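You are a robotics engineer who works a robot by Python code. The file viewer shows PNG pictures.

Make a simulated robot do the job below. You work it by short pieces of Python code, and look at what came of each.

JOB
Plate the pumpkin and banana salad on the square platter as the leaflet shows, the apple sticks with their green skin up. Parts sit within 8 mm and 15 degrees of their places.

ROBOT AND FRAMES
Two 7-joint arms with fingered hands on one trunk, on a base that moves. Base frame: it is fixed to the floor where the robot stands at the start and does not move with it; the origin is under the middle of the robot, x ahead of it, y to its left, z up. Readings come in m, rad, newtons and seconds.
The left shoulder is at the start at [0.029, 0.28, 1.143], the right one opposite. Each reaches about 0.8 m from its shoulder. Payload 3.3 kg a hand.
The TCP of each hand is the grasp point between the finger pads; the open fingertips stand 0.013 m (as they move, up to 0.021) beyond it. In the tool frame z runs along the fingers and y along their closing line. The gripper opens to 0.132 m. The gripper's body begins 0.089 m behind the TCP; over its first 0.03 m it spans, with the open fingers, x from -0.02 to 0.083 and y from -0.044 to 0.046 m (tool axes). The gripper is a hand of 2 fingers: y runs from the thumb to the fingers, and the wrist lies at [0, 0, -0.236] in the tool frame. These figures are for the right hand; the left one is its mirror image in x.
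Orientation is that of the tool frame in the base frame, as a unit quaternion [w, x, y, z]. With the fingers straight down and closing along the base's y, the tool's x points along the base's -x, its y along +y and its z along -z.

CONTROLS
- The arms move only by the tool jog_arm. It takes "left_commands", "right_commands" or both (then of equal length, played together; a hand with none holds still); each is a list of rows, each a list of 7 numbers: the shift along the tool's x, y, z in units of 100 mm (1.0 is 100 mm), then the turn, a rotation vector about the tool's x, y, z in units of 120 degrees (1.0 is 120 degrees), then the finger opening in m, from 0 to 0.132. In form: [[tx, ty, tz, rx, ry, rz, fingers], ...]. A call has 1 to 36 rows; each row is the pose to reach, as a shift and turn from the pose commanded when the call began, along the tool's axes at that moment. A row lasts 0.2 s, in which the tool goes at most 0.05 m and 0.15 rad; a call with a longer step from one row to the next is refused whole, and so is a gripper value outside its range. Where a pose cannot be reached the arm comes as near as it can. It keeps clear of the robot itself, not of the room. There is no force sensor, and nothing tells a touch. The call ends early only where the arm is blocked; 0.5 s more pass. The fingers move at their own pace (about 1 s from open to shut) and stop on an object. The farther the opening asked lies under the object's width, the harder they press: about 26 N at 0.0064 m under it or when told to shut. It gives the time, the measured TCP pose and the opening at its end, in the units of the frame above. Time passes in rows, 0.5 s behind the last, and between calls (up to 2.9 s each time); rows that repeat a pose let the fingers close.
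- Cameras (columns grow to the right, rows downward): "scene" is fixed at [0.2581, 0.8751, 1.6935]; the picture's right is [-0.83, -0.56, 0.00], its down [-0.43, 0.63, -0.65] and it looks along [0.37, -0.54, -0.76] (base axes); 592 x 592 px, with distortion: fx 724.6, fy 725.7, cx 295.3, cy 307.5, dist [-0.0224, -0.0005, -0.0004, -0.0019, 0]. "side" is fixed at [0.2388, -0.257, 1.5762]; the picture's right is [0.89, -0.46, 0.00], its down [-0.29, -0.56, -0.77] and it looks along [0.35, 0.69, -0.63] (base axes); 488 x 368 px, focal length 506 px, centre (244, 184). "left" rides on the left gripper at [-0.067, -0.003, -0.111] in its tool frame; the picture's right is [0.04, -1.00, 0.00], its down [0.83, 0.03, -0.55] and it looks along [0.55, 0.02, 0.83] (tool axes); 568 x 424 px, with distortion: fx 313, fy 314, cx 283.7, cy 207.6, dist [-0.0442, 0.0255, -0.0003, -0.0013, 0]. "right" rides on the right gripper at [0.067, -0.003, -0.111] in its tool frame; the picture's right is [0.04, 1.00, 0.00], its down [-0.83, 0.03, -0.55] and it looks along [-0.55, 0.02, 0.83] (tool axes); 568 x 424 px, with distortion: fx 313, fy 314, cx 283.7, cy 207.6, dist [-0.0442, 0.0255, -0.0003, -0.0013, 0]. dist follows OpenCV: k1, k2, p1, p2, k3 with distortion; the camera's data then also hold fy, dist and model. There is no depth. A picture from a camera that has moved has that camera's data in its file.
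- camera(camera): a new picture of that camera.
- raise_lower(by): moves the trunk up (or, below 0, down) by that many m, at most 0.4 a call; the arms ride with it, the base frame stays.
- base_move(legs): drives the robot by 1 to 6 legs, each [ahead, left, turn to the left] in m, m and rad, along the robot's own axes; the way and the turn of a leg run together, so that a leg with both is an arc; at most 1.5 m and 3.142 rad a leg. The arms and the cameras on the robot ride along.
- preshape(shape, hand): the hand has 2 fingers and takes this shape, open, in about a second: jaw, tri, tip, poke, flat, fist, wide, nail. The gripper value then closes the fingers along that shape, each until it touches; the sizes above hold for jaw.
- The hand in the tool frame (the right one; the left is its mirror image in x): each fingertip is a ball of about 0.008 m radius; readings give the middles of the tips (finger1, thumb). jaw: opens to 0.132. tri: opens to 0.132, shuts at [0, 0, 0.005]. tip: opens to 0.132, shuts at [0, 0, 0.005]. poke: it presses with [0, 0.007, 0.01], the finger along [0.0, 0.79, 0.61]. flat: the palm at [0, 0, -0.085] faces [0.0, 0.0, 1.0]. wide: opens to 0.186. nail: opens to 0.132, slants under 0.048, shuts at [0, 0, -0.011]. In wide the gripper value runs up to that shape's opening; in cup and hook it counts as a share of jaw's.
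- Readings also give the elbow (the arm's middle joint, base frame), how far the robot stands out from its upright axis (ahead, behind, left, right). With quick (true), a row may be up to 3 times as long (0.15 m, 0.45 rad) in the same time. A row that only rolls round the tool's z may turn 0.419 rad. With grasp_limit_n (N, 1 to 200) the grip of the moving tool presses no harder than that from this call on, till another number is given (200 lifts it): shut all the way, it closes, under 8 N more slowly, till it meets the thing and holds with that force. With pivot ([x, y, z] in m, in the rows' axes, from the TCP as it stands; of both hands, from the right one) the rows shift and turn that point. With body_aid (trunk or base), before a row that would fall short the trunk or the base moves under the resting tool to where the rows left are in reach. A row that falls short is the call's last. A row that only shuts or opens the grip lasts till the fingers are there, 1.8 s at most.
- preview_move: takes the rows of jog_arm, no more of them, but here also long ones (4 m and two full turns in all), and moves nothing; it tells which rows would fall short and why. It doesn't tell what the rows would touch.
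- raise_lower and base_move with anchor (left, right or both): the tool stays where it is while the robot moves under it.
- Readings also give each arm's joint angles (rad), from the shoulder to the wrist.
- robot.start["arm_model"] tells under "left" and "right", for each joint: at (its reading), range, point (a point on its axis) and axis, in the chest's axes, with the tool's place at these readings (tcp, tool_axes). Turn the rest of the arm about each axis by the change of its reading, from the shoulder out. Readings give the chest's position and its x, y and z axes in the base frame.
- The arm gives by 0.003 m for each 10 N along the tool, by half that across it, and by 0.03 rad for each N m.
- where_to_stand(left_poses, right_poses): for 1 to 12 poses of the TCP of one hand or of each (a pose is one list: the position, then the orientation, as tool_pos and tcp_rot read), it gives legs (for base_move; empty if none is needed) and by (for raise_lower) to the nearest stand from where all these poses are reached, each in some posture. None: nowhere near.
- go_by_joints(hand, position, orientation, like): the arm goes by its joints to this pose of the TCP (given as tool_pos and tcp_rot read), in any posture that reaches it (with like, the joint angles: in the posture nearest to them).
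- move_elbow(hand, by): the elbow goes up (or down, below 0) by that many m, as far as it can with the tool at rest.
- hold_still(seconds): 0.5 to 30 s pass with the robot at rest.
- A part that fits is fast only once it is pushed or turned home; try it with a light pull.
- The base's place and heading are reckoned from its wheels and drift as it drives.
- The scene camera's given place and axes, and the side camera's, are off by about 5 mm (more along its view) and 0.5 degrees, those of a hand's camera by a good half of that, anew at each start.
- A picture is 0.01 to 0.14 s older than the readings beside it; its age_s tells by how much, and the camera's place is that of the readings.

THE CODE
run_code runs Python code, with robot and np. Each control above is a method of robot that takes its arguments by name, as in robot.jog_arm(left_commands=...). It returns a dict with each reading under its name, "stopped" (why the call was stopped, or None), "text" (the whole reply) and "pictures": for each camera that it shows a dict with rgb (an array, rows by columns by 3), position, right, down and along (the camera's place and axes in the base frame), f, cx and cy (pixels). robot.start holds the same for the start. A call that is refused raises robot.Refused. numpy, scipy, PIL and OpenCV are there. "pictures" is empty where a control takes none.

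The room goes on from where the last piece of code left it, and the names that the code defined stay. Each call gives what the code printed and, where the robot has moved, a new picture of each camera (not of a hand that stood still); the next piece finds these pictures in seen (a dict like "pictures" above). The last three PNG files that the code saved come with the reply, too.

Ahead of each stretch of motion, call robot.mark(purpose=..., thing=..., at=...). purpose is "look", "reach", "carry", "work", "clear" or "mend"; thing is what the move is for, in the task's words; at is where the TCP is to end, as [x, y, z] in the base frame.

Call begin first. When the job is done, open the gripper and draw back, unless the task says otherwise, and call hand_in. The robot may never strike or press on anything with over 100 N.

Request:
begin()

```text
The code runs in /workdir/runs/start0.
t: 0.0
left_tool_pos: [0.1972, 0.2045, 1.0926]
left_tcp_rot: [0.0, -0.001, 1.0, -0.002]
left_finger_gap: 0.1316
left_shape: jaw
left_fingertips: [[-0.0007, 0.0738, 0.0043], [-0.0003, -0.0752, 0.0056]]
left_joint angles: [2.609, 0.613, -1.412, 2.372, -1.354, 1.079, -1.18]
left_elbow: [0.1641, 0.427, 1.359]
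right_tool_pos: [0.2781, 0.0537, 1.0814]
right_tcp_rot: [-0.001, 0.0, 1.0, -0.001]
right_finger_gap: 0.1321
right_shape: jaw
right_fingertips: [[0.0003, 0.0736, 0.0049], [-0.0003, -0.0743, 0.0051]]
right_joint angles: [2.923, -0.386, -2.335, 1.489, 0.178, 1.189, 2.611]
right_elbow: [0.1179, -0.1535, 1.3921]
trunk travel left (down, up): [-0.425, 0.336]
robot x, y, heading: [0.0, 0.0023, 0.002]
stands out: [0.327, 0.28, 0.489, 0.346]
chest position: [0.0116, 0.0017, 1.1428]
chest axes: [[0.999, -0.0001, -0.0443], [0.0, 1.0, -0.0016], [0.0443, 0.0016, 0.999]]
at 0 s; pictures: scene, right, left, side
```

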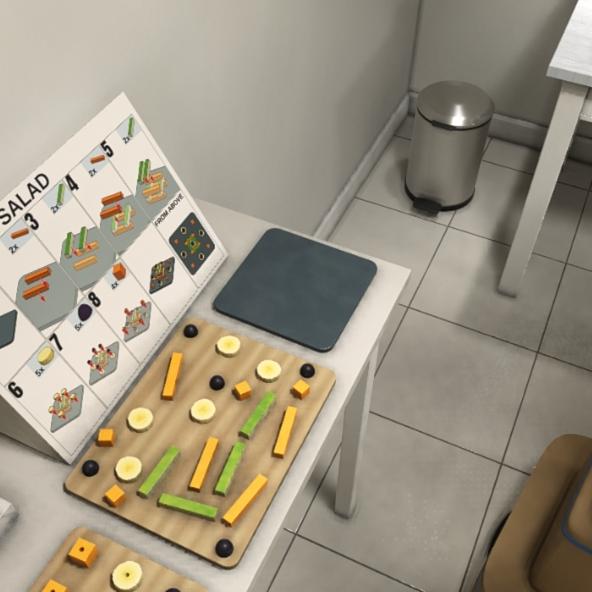

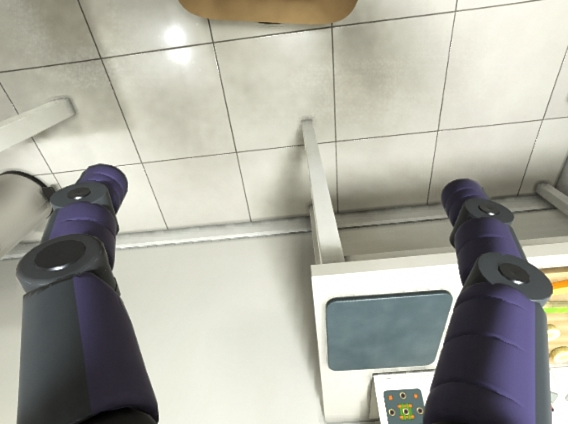

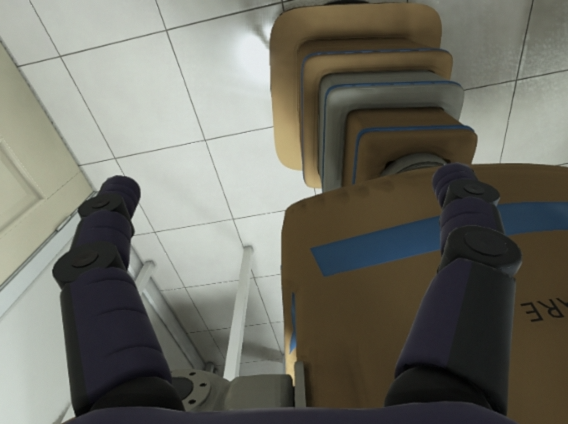

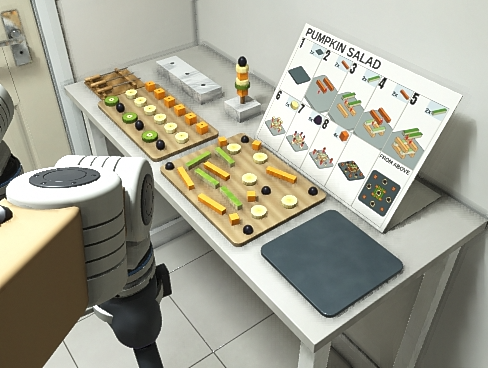

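```python
import numpy as np, cv2, os
from PIL import Image
print(os.getcwd())
print(robot.start.keys())
for k,v in robot.start['pictures'].items():
    print(k, {a:(b if a!='rgb' else b.shape) for a,b in v.items()})
print(robot.start['arm_model'])
def save(img,name,box=None,s=1):
    im=Image.fromarray(img)
    if box: im=im.crop(box)
    im=im.resize((int(im.width*s),int(im.height*s)),Image.LANCZOS); im.save(name)
P=robot.start['pictures']
save(P['scene']['rgb'],'a.png',(0,80,260,480),3.5)
save(P['side']['rgb'],'b.png',(245,10,475,240),5)
save(P['scene']['rgb'],'c.png',(40,210,420,592),3.2)
```

```text
/workdir/runs/start0
dict_keys(['stopped', 'text', 't', 'left_tool_pos', 'left_tcp_rot', 'left_finger_gap', 'left_shape', 'left_fingertips', 'left_joint angles', 'left_elbow', 'right_tool_pos', 'right_tcp_rot', 'right_finger_gap', 'right_shape', 'right_fingertips', 'right_joint angles', 'right_elbow', 'trunk travel left (down, up)', 'robot x, y, heading', 'stands out', 'chest position', 'chest axes', 'pictures', 'arm_model'])
scene {'position': array([0.2581, 0.8751, 1.6935]), 'right': array([-0.8257, -0.564 ,  0.    ]), 'down': array([-0.4271,  0.6253, -0.6532]), 'along': array([ 0.3684, -0.5394, -0.7572]), 'f': 724.6, 'cx': 295.3, 'cy': 307.5, 'fy': 725.7, 'dist': array([-0.0224, -0.0005, -0.0004, -0.0019,  0.    ]), 'model': 'radial', 'age_s': 0.037, 'rgb': (592, 592, 3)}
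right {'position': array([0.2125, 0.0522, 1.1906]), 'right': array([-0.041 ,  0.9992, -0.0013]), 'down': array([0.8336, 0.0349, 0.5513]), 'along': array([ 0.5509,  0.0215, -0.8343]), 'f': 313.0, 'cx': 283.7, 'cy': 207.6, 'fy': 314.0, 'dist': array([-0.0442,  0.0255, -0.0003, -0.0013,  0.    ]), 'model': 'radial', 'age_s': 0.048, 'rgb': (424, 568, 3)}
left {'position': array([0.2647, 0.2015, 1.2029]), 'right': array([-4.260e-02, -9.991e-01,  4.000e-04]), 'down': array([-0.8311,  0.0356,  0.5549]), 'along': array([-0.5544,  0.0233, -0.8319]), 'f': 313.0, 'cx': 283.7, 'cy': 207.6, 'fy': 314.0, 'dist': array([-0.0442,  0.0255, -0.0003, -0.0013,  0.    ]), 'model': 'radial', 'age_s': 0.035, 'rgb': (424, 568, 3)}
side {'position': array([ 0.2388, -0.257 ,  1.5762]), 'right': array([ 0.8884, -0.4591,  0.    ]), 'down': array([-0.2914, -0.5639, -0.7727]), 'along': array([ 0.3548,  0.6865, -0.6347]), 'f': 505.5, 'cx': 244.0, 'cy': 184.0, 'age_s': 0.041, 'rgb': (368, 488, 3)}
{'left': {'at': [2.60874, 0.61244, -1.41284, 2.37243, -1.35438, 1.07792, -1.18019], 'range': [[-1.15192, 2.96706], [-0.40143, 2.56563], [-2.56563, 2.56563], [0.03491, 2.51327], [-1.46608, 1.46608], [-2.00713, 2.00713], [-3.00197, 3.00197]], 'point': [[0.0172, 0.2124, 0.0012], [0.0172, 0.2784, 0.0013], [0.0534, 0.3286, 0.063], [0.142, 0.4226, 0.2232], [0.1152, 0.2244, 0.2263], [0.1744, 0.2008, 0.1955], [0.1769, 0.2009, 0.1405]], 'axis': [[0.0001, -1.0, -0.0016], [-0.8626, -0.0008, 0.5059], [-0.4139, -0.5738, -0.7067], [0.8976, -0.128, -0.4218], [-0.3968, 0.1821, -0.8997], [0.3803, 0.9247, 0.0194], [-0.0457, -0.0022, 0.999]], 'slides': [False, False, False, False, False, False, False], 'tcp': [0.1852, 0.2013, -0.0406], 'tool_axes': [[-0.999, 0.0, -0.0457], [-0.0001, 1.0, 0.0022], [0.0457, 0.0022, -0.999]]}, 'right':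 {'at': [2.92325, -0.38624, -2.33473, 1.48859, 0.17837, 1.18927, 2.61014], 'range': [[-1.15192, 2.96706], [-0.40143, 2.56563], [-2.56563, 2.56563], [0.03491, 2.51327], [-1.46608, 1.46608], [-2.00713, 2.00713], [-3.00197, 3.00197]], 'point': [[0.0172, -0.2159, 0.0005], [0.0172, -0.282, 0.0004], [0.0346, -0.2492, 0.0795], [0.0925, -0.1537, 0.2524], [0.2217, -0.0065, 0.2121], [0.2562, 0.0502, 0.1874], [0.2586, 0.0503, 0.1325]], 'axis': [[0.0001, -1.0, -0.0016], [0.9768, 0.0004, -0.2142], [0.1984, 0.3754, 0.9054], [-0.7612, 0.641, -0.0989], [0.147, 0.3191, 0.9363], [-0.8612, 0.5069, -0.0375], [0.0448, 0.0021, -0.999]], 'slides': [False, False, False, False, False, False, False], 'tcp': [0.2668, 0.0507, -0.0487], 'tool_axes': [[-0.999, 0.0001, -0.0448], [0.0, 1.0, 0.0021], [0.0448, 0.0021, -0.999]]}}
at 0 s; pictures: a.png, b.png, c.png
```

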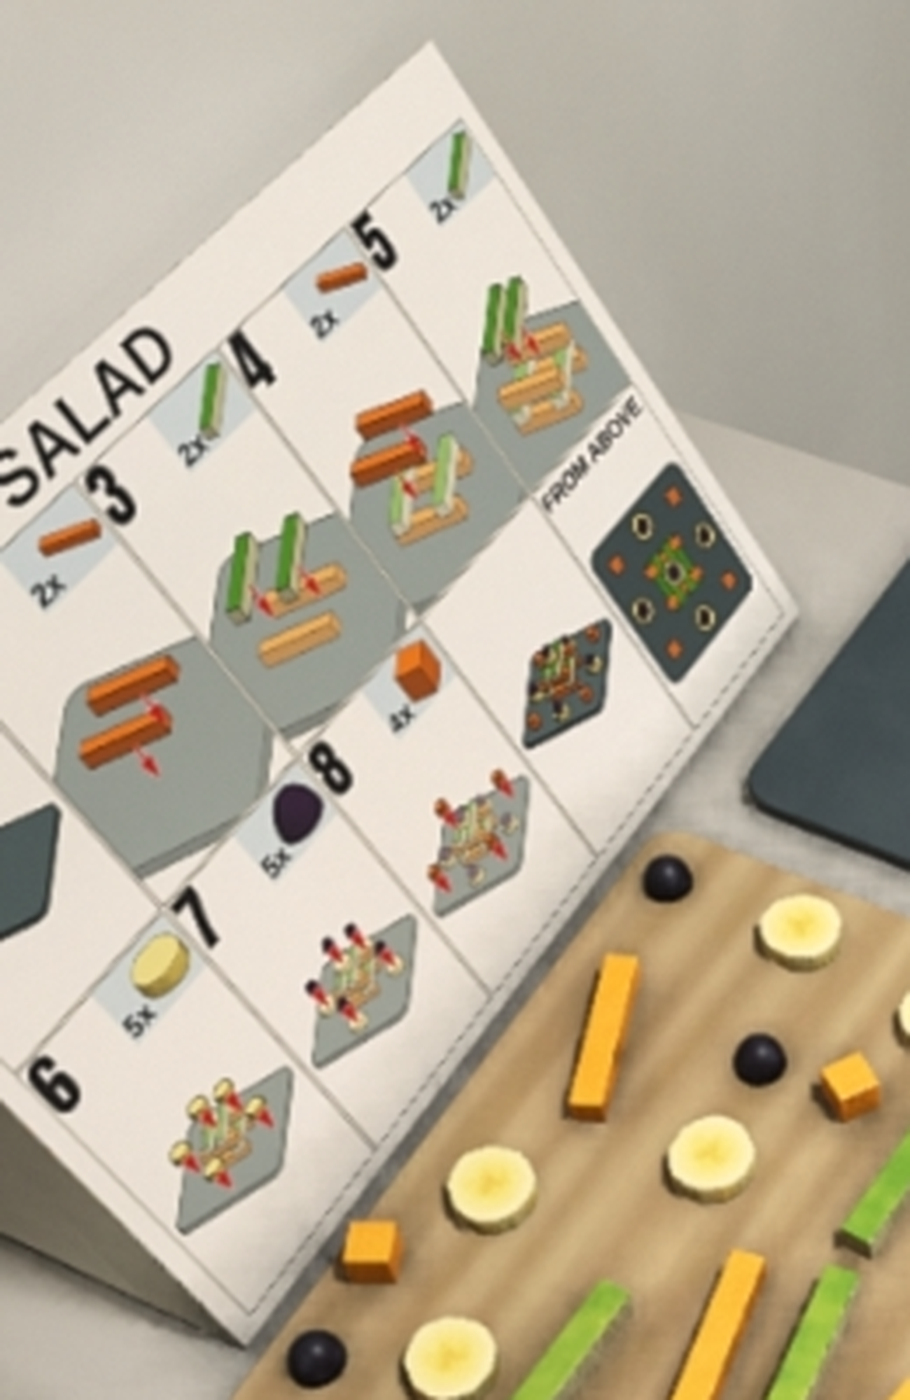

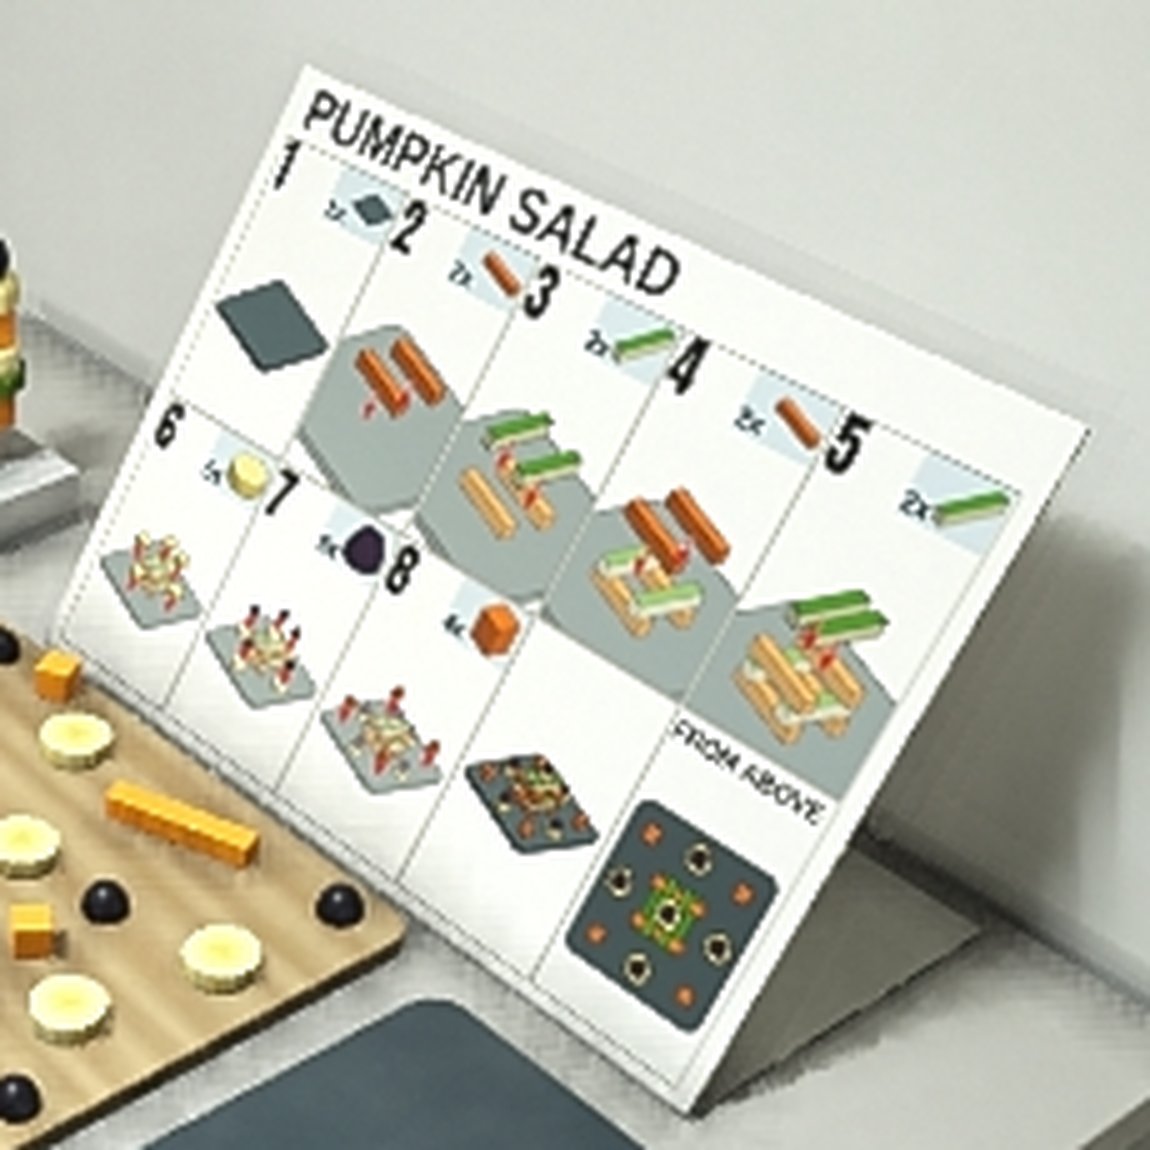

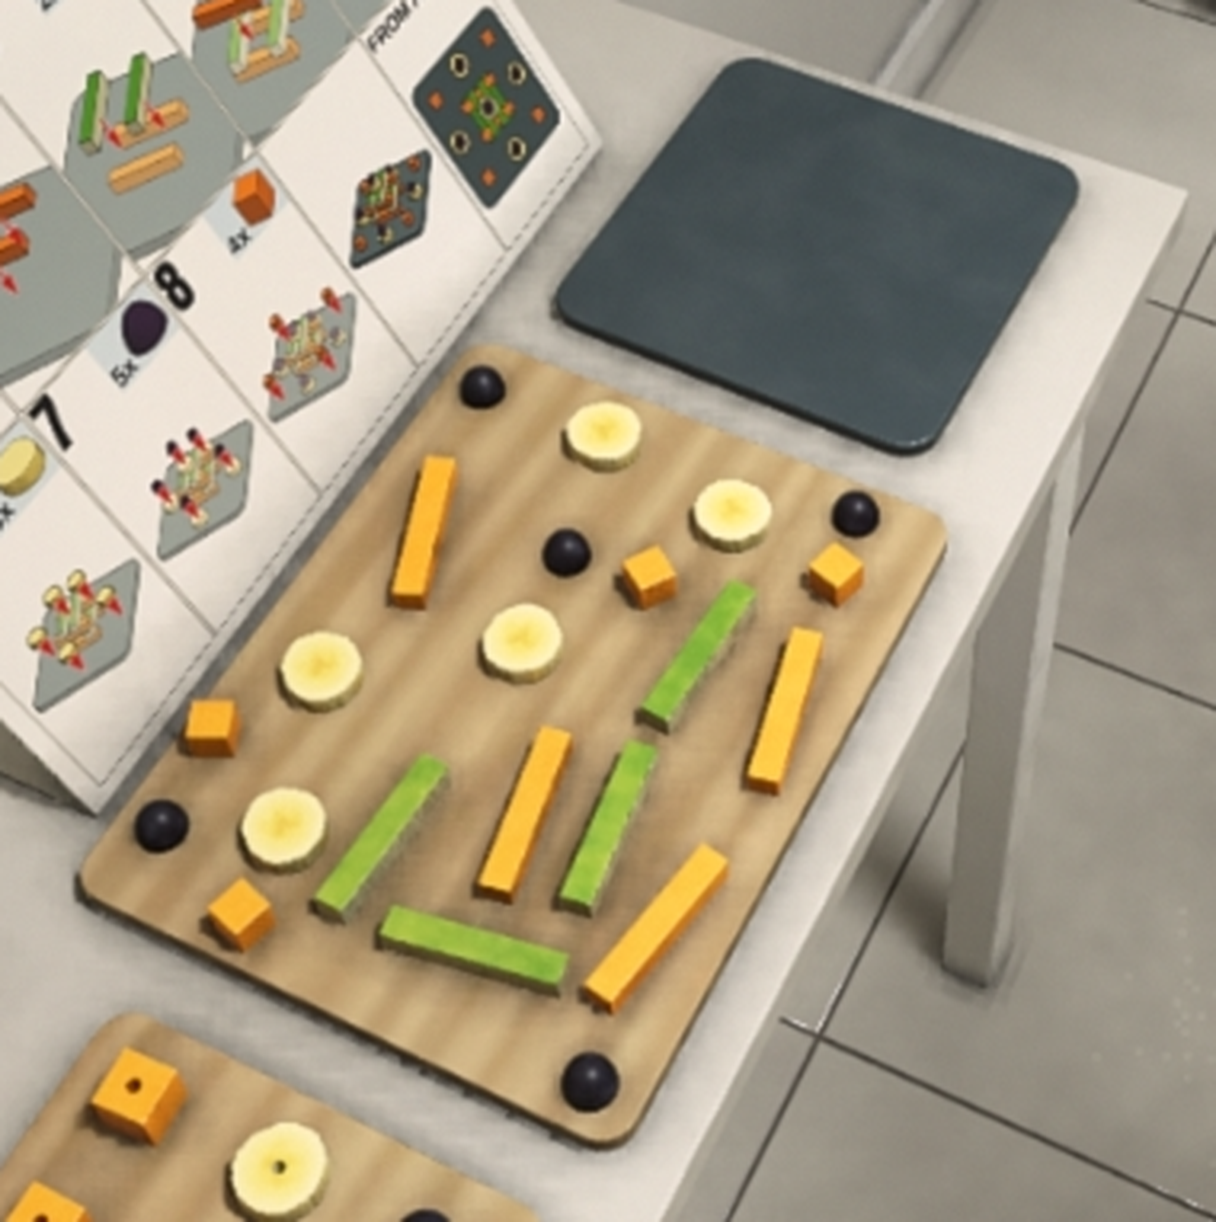

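```python
from scipy.spatial.transform import Rotation as Rot
from scipy.optimize import least_squares
def KD(c):
    K=np.array([[c['f'],0,c['cx']],[0,c.get('fy',c['f']),c['cy']],[0,0,1.]])
    return K,np.array(c.get('dist',np.zeros(5)),float)
def Rc(c):
    M=np.array([c['right'],c['down'],c['along']],float)
    U,_,Vt=np.linalg.svd(M); return U@Vt
def proj(c,X):
    X=np.atleast_2d(np.array(X,float)); K,D=KD(c)
    Y=(X-c['position'])@Rc(c).T
    x=Y[:,0]/Y[:,2]; y=Y[:,1]/Y[:,2]; r2=x*x+y*y
    k=1+D[0]*r2+D[1]*r2*r2+D[4]*r2**3
    xd=x*k+2*D[2]*x*y+D[3]*(r2+2*x*x); yd=y*k+D[2]*(r2+2*y*y)+2*D[3]*x*y
    return np.c_[K[0,0]*xd+K[0,2],K[1,1]*yd+K[1,2]]
def ray(c,uv):
    K,D=KD(c); uv=np.atleast_2d(np.array(uv,float))
    n=cv2.undistortPoints(uv.reshape(-1,1,2),K,D).reshape(-1,2)
    d=np.c_[n,np.ones(len(n))]@Rc(c)
    return d/np.linalg.norm(d,axis=1)[:,None]
def onz(c,uv,z):
    d=ray(c,uv); t=(z-c['position'][2])/d[:,2]
    return c['position']+d*t[:,None]
def tri(obs):
    A=np.zeros((3,3)); b=np.zeros(3)
    for c,uv in obs:
        d=ray(c,uv)[0]; M=np.eye(3)-np.outer(d,d); A+=M; b+=M@c['position']
    X=np.linalg.solve(A,b)
    return X,[np.round(proj(c,X)[0]-uv,1) for c,uv in obs]
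def avgpic(name,n=8):
    L=[robot.camera(camera=name)['pictures'][name] for i in range(n)]
    c=dict(L[-1]); c['rgb']=np.mean([l['rgb'].astype(float) for l in L],0).round().astype(np.uint8); 
    print(name,np.std([l['rgb'].astype(float) for l in L],0).mean())
    return c
S0=avgpic('scene'); D0=avgpic('side'); R0=avgpic('right')
save(D0['rgb'],'a.png',(150,120,420,330),5)
save(R0['rgb'],'b.png',(300,230,568,424),5)
save(S0['rgb'],'c.png',None,2)
```

```text
scene 0.6897971462908917
side 0.6890572545652635
right 8.32505818026216
at 0 s; pictures: a.png, b.png, c.png
```

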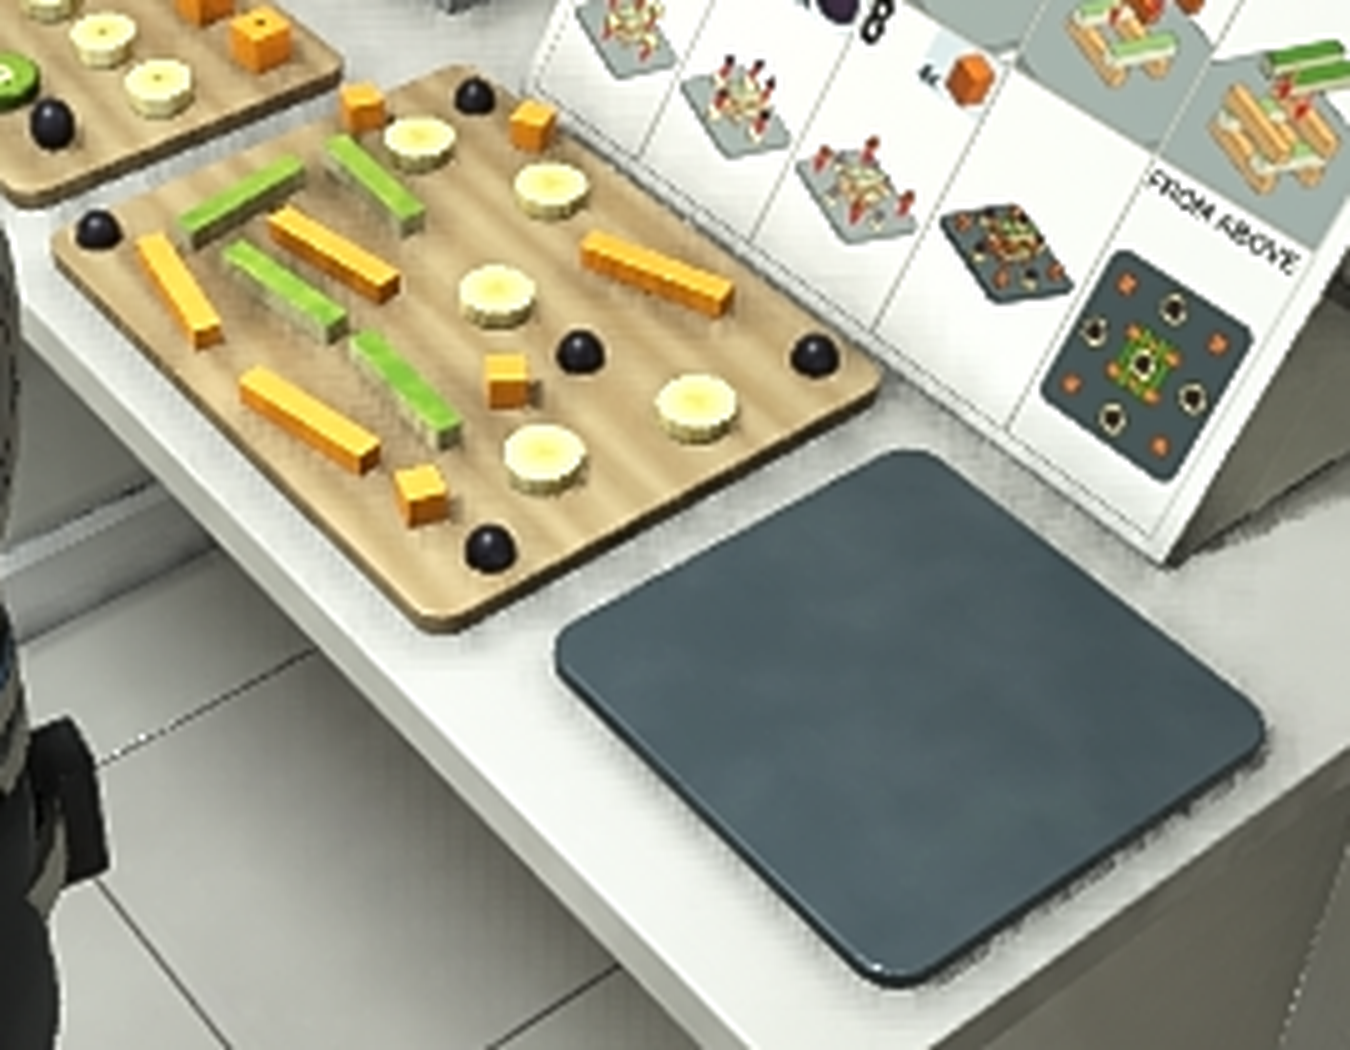

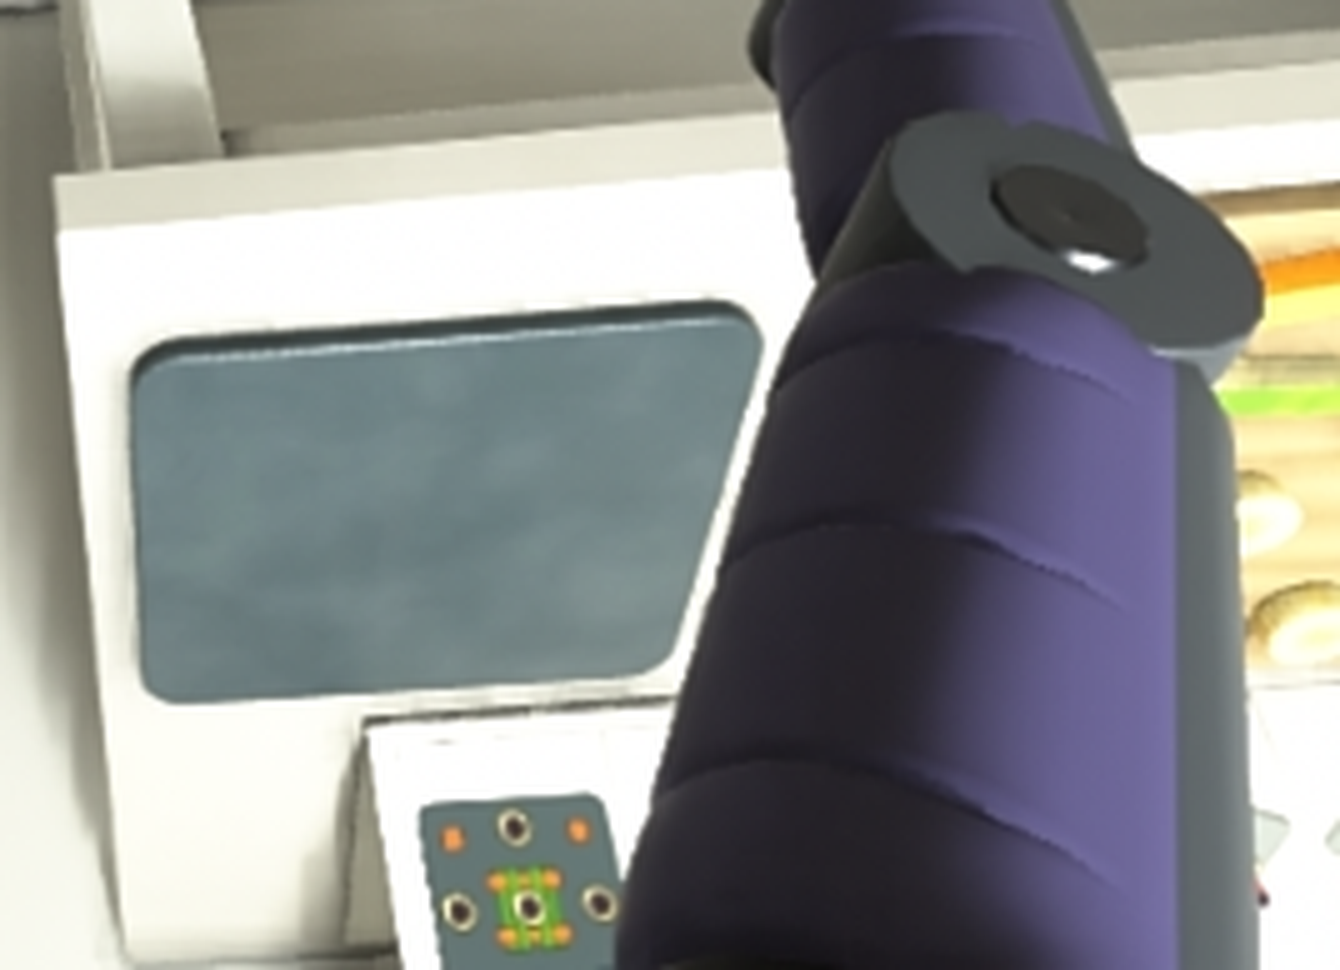

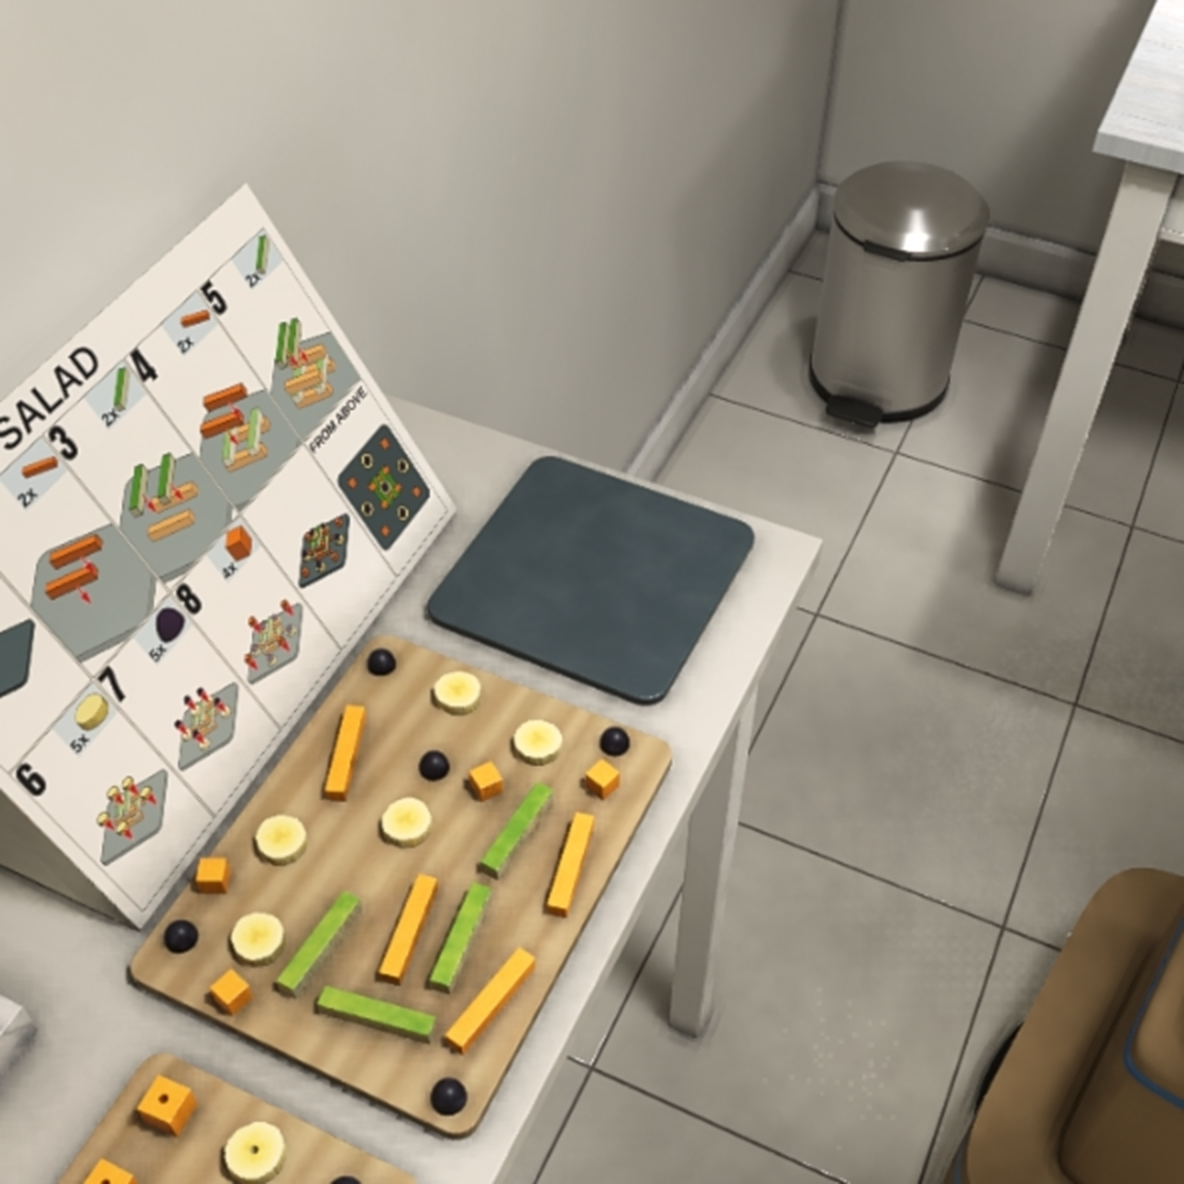

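```python
sc=lambda x,y:np.array([40+x/3.2-.5,210+y/3.2-.5])
sd=lambda x,y:np.array([150+x/5-.5,120+y/5-.5])
pairs={'g_farR':(sc(482,386),sd(815,355)),'g_mid':(sc(566,552),sd(580,352)),'g_nearR':(sc(856,513),sd(491,548)),'g_farL':(sc(161,825),sd(474,96)),'g_nearL':(sc(590,1081),sd(98,229)),
'b1':(sc(603,430),sd(697,401)),'b2':(sc(732,509),sd(544,452)),'b3':(sc(522,637),sd(497,290)),'b4':(sc(321,665),sd(551,183)),'b5':(sc(284,822),sd(419,137)),
'c1':(sc(649,568),sd(506,369)),'c2':(sc(836,566),sd(421,482)),'c3':(sc(212,718),sd(533,114)),'c4':(sc(240,906),sd(362,96)),
'leafBR':(sc(603,147),sd(1163,566)),
'leafTR':(np.array([431/3.5-.5,80+40/3.5-.5]),np.array([245+1090/5-.5,10+430/5-.5])),
'leafBL':(sc(96,813),sd(522,92)),
}
T={}
for k,(a,b) in pairs.items():
    X,e=tri([(S0,a),(D0,b)]); T[k]=X; print(k,X.round(4),e)
# table corner
print(tri([(S0,sc(1187,192)),(R0,np.array([300+58/5-.5,230+232/5-.5]))]))
print(tri([(D0,np.array([314,343.])),(S0,sc(1187,192))]))
```

```text
g_farR [0.7547 0.4151 0.8752] [array([1.2, 1.4]), array([ 1. , -0.8])]
g_mid [0.6668 0.4646 0.874 ] [array([1.5, 1.6]), array([ 1.1, -0.8])]
g_nearR [0.5768 0.3764 0.8727] [array([1.3, 1.2]), array([ 1.1, -0.7])]
g_farL [0.7152 0.6571 0.8762] [array([1.9, 2.1]), array([ 1.1, -0.9])]
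g_nearL [0.5138 0.6427 0.8739] [array([2.4, 2.1]), array([ 1.4, -0.8])]
b1 [0.6906 0.4074 0.8808] [array([1.4, 1.6]), array([ 1.2, -0.9])]
b2 [0.6188 0.4095 0.88  ] [array([1.5, 1.5]), array([ 1.1, -0.8])]
b3 [0.6514 0.5118 0.8808] [array([1.8, 1.9]), array([ 1.3, -0.9])]
b4 [0.71   0.5693 0.8822] [array([1.8, 1.9]), array([ 1.2, -0.9])]
b5 [0.6726 0.6308 0.8823] [array([2.3, 2.4]), array([ 1.4, -1. ])]
c1 [0.6268 0.4573 0.8857] [array([1.7, 1.7]), array([ 1.3, -0.9])]
c2 [0.5635 0.4115 0.885 ] [array([1.4, 1.3]), array([ 1.1, -0.7])]
c3 [0.7251 0.6147 0.8885] [array([2. , 2.1]), array([ 1.2, -1. ])]
c4 [0.66   0.6676 0.8872] [array([2.2, 2.2]), array([ 1.3, -0.9])]
leafBR [0.8134 0.2535 0.8624] [array([0.4, 0.6]), array([ 0.4, -0.4])]
leafTR [0.9582 0.2765 1.1235] [array([0.7, 1.3]), array([ 0.7, -0.8])]
leafBL [0.7465 0.6648 0.8645] [array([2.1, 2.3]), array([ 1.2, -1. ])]
(array([0.55845477, 0.10703598, 0.85328881]), [array([0.2, 0.7]), array([-0.3,  0.7])])
(array([0.55714975, 0.10879564, 0.85591242]), [array([ 0.7, -0.5]), array([0.6, 0.6])])
at 0 s; pictures: none, as the robot has not moved
```

```python
def rect(c,O,U,V,w,h,res,interp=cv2.INTER_CUBIC):
    # O: top-left; U right, V down unit vectors ; res m/px
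    us=(np.arange(int(round(w/res)))+.5)*res; vs=(np.arange(int(round(h/res)))+.5)*res
    X=O+us[None,:,None]*U+vs[:,None,None]*V
    p=proj(c,X.reshape(-1,3)).reshape(len(vs),len(us),2).astype(np.float32)
    return cv2.remap(c['rgb'],p[...,0],p[...,1],interp)
BL,BR,TR=T['leafBL'],T['leafBR'],T['leafTR']
U=(BR-BL); W=np.linalg.norm(U); U/=W; V=BR-TR; H=np.linalg.norm(V); V/=H
print(W,H,U@V,U,V)
TL=TR-U*W
save(rect(S0,TL,U,V,W,H,0.0003),'a.png'); save(rect(D0,TL,U,V,W,H,0.0003),'b.png')
ex=np.array([0,-1.,0]); ey=np.array([-1.,0,0])
save(np.vstack([rect(S0,np.array([.84,.72,.88]),ex,ey,.64,.38,.0005),rect(D0,np.array([.84,.72,.88]),ex,ey,.64,.38,.0005)]),'c.png')
```

```text
0.4167803001459075 0.29946264496902947 0.00272157236831749 [ 0.16041252 -0.98703742 -0.00499593] [-0.48360454 -0.07693919 -0.87189851]
at 0 s; pictures: a.png, b.png, c.png
```

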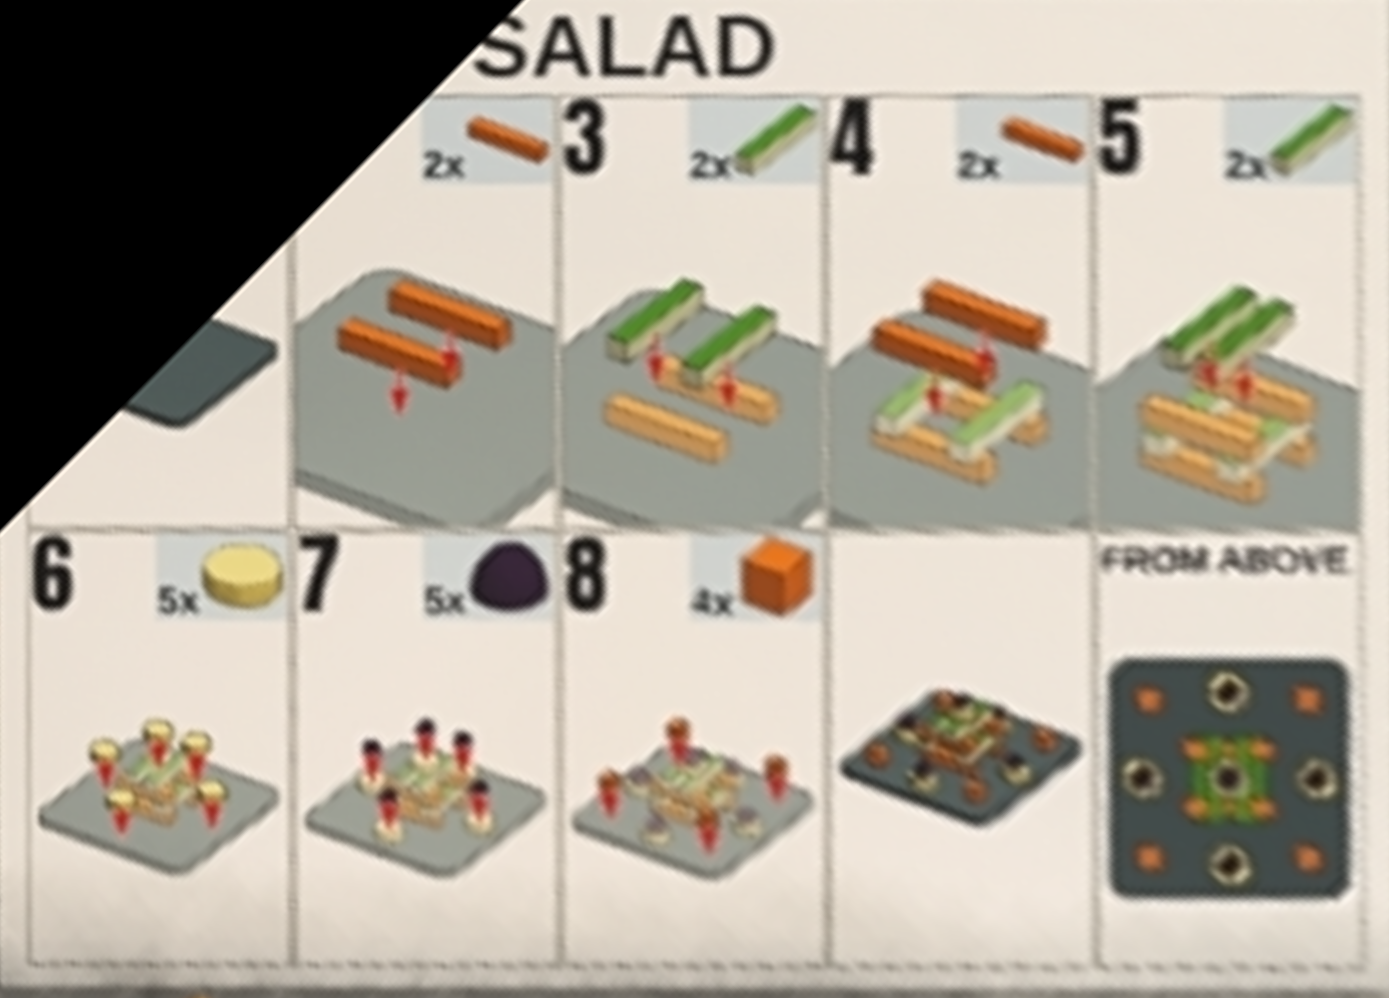

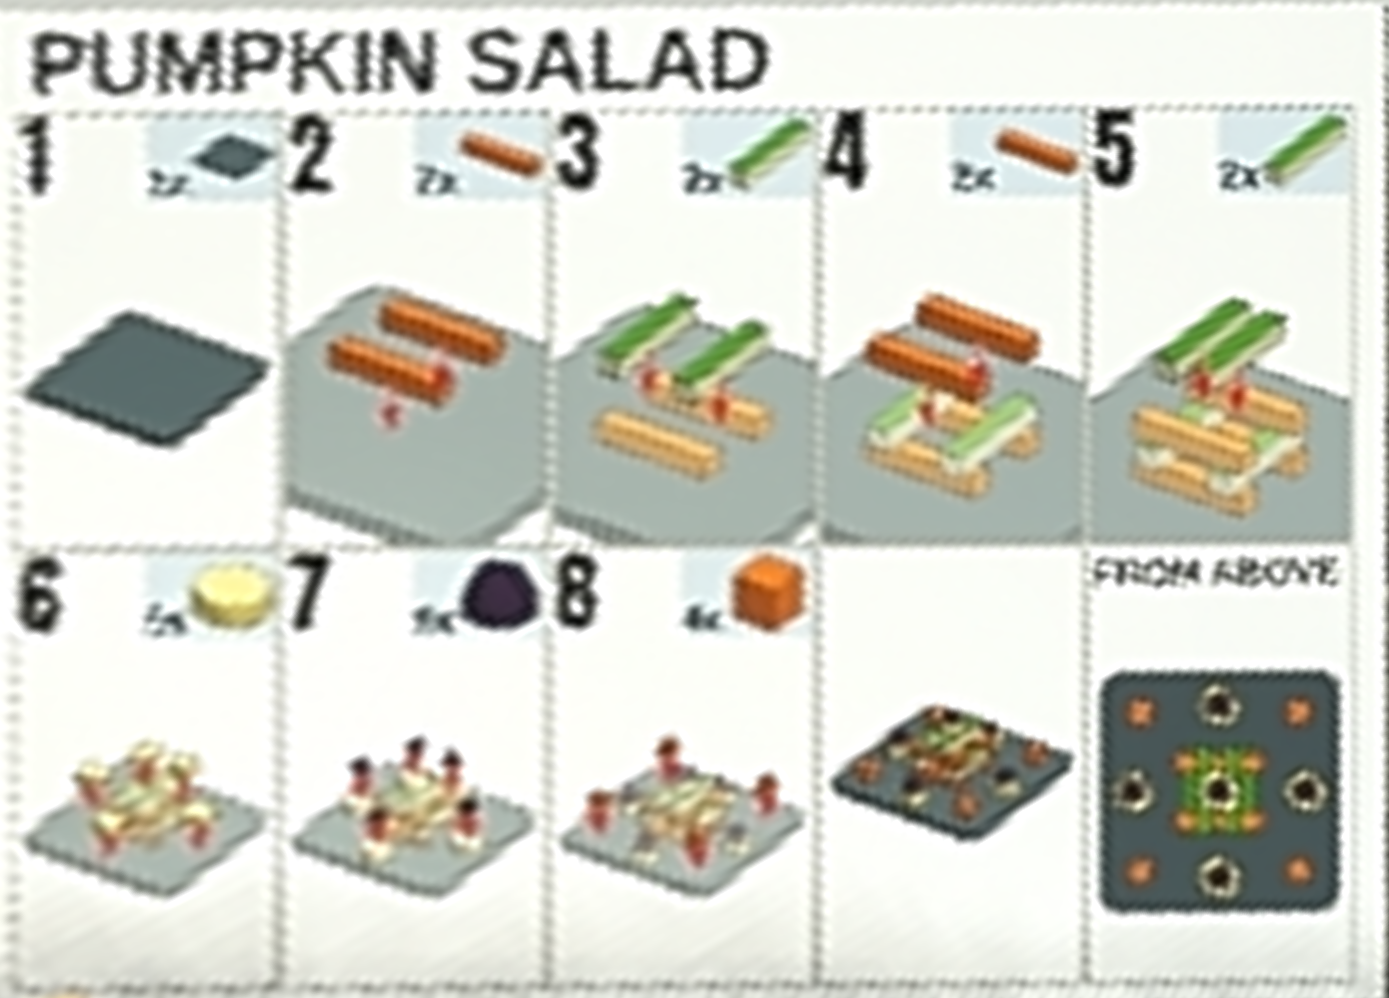

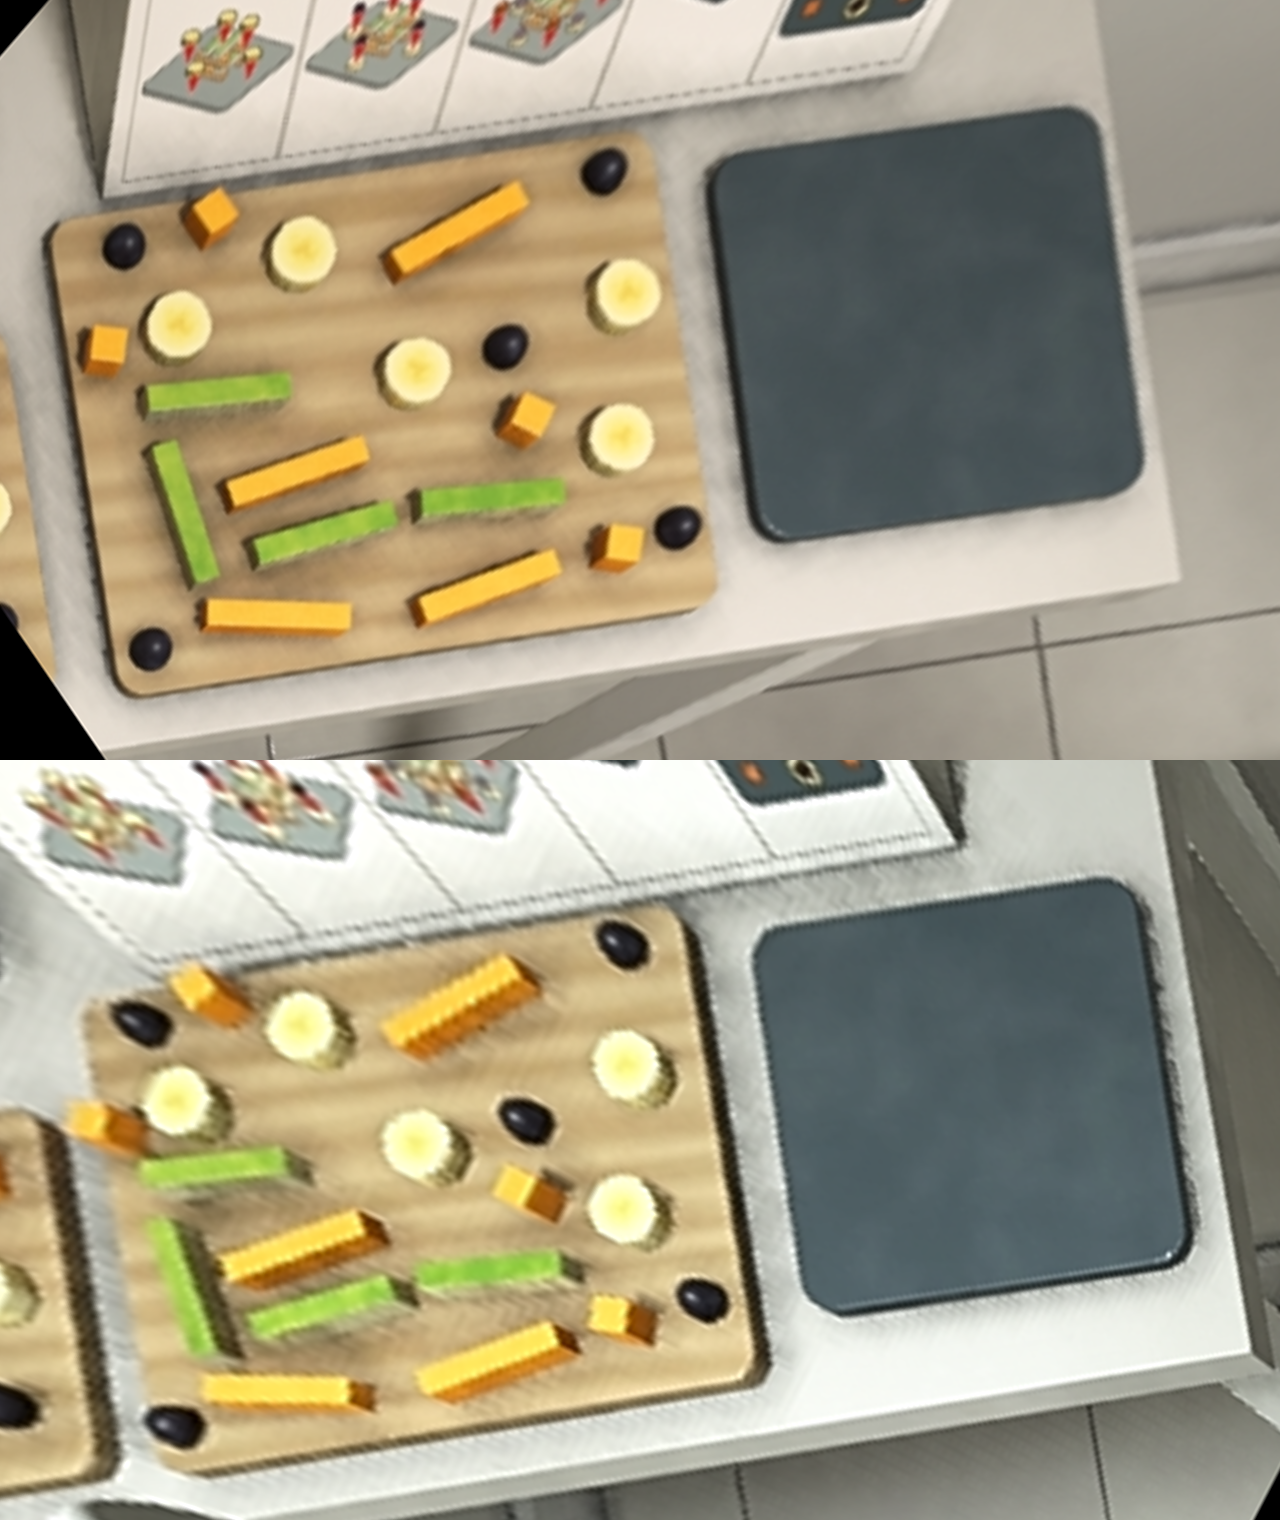

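```python
AM=robot.start['arm_model']['right']
q0=np.array(AM['at']); rng=np.array(AM['range']); PT=np.array(AM['point']); AX=np.array(AM['axis']); AX/=np.linalg.norm(AX,axis=1)[:,None]
def fk(q):
    R=np.eye(3); p=np.zeros(3); pts=[]
    for i in range(7):
        pts.append(R@PT[i]+p)
        Ri=Rot.from_rotvec(AX[i]*(q[i]-q0[i])).as_matrix()
        p=p+R@(PT[i]-Ri@PT[i]); R=R@Ri
    return R@np.array(AM['tcp'])+p, R@np.array(AM['tool_axes']).T, np.array(pts)
def Rdown(psi):
    return Rot.from_euler('z',psi,degrees=True).as_matrix()@np.diag([-1.,1,-1])
def quat(R):
    x,y,z,w=Rot.from_matrix(R).as_quat(); return [w,x,y,z]
def Rq(q): return Rot.from_quat([q[1],q[2],q[3],q[0]]).as_matrix()
print(fk(np.zeros(7)))
poses=[([.726,.4905,.882],118),([.533,.581,.882],88),([.5475,.4755,.882],109),([.715,.657,.882],9),([.725,.615,.888],35),([.514,.643,.882],9),([.755,.415,.882],9),([.765,.185,.88],9),([.63,.16,.88],9),([.71,.245,.88],99),([.685,.24,.97],9),([.755,.25,.88],9)]
r=robot.where_to_stand(right_poses=[list(p)+quat(Rdown(a)) for p,a in poses]); print(r['text'])
print('leg',onz(S0,[346,517],0), 'side leg', tri([(S0,np.array([346,517.])),(R0,np.array([307,121.]))]))
L0=robot.start['pictures']['left']
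for z in (0.15,0.2,0.25,0.3): print(z,onz(R0,[[182,5],[270,24],[352,10]],z).round(3).tolist(),onz(S0,[[565,436],[490,560]],z).round(3).tolist(), onz(L0,[[275,15],[438,10],[278,165]],z).round(3).tolist())
```

```text
(array([ 0.01914375, -0.28069992, -0.79597862]), array([[-2.57759607e-04,  9.99999559e-01,  2.28726885e-03],
       [ 1.00000240e+00,  2.59594786e-04,  1.78765409e-03],
       [ 1.78685521e-03,  2.28562731e-03, -1.00000201e+00]]), array([[ 1.72000000e-02, -2.15900000e-01,  5.00000000e-04],
       [ 1.72143107e-02, -2.81999983e-01,  3.90048589e-04],
       [ 1.73640719e-02, -2.81851823e-01, -8.69905306e-02],
       [ 4.61649874e-02, -2.81523226e-01, -2.90797962e-01],
       [ 1.84081264e-02, -2.81169450e-01, -4.88823217e-01],
       [ 1.85393972e-02, -2.81002818e-01, -5.59641188e-01],
       [ 1.87097593e-02, -2.80950142e-01, -6.14593424e-01]]))
legs: [[0.3, 0.6, 0.0], [0.0, 0.0, 0.262]]
by: 0.1
leg [[0.59227976 0.16270713 0.        ]] side leg (array([ 0.59616848,  0.15791919, -0.00975009]), [array([-0.5, -0.6]), array([ 0.1, -0.5])])
0.15 [[0.229, -0.235, 0.15], [0.266, 0.014, 0.15], [0.221, 0.246, 0.15]] [[0.228, -0.254, 0.15], [0.251, 0.134, 0.15]] [[0.232, 0.227, 0.15], [0.227, -0.244, 0.15], [-0.247, 0.244, 0.15]]
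0.2 [[0.228, -0.222, 0.2], [0.263, 0.016, 0.2], [0.22, 0.237, 0.2]] [[0.229, -0.218, 0.2], [0.251, 0.158, 0.2]] [[0.233, 0.226, 0.2], [0.229, -0.223, 0.2], [-0.223, 0.242, 0.2]]
0.25 [[0.227, -0.208, 0.25], [0.261, 0.017, 0.25], [0.22, 0.227, 0.25]] [[0.23, -0.181, 0.25], [0.251, 0.182, 0.25]] [[0.235, 0.225, 0.25], [0.23, -0.202, 0.25], [-0.198, 0.24, 0.25]]
0.3 [[0.226, -0.194, 0.3], [0.258, 0.019, 0.3], [0.219, 0.218, 0.3]] [[0.231, -0.145, 0.3], [0.252, 0.206, 0.3]] [[0.236, 0.224, 0.3], [0.232, -0.181, 0.3], [-0.174, 0.238, 0.3]]
at 0 s; pictures: scene, side
```

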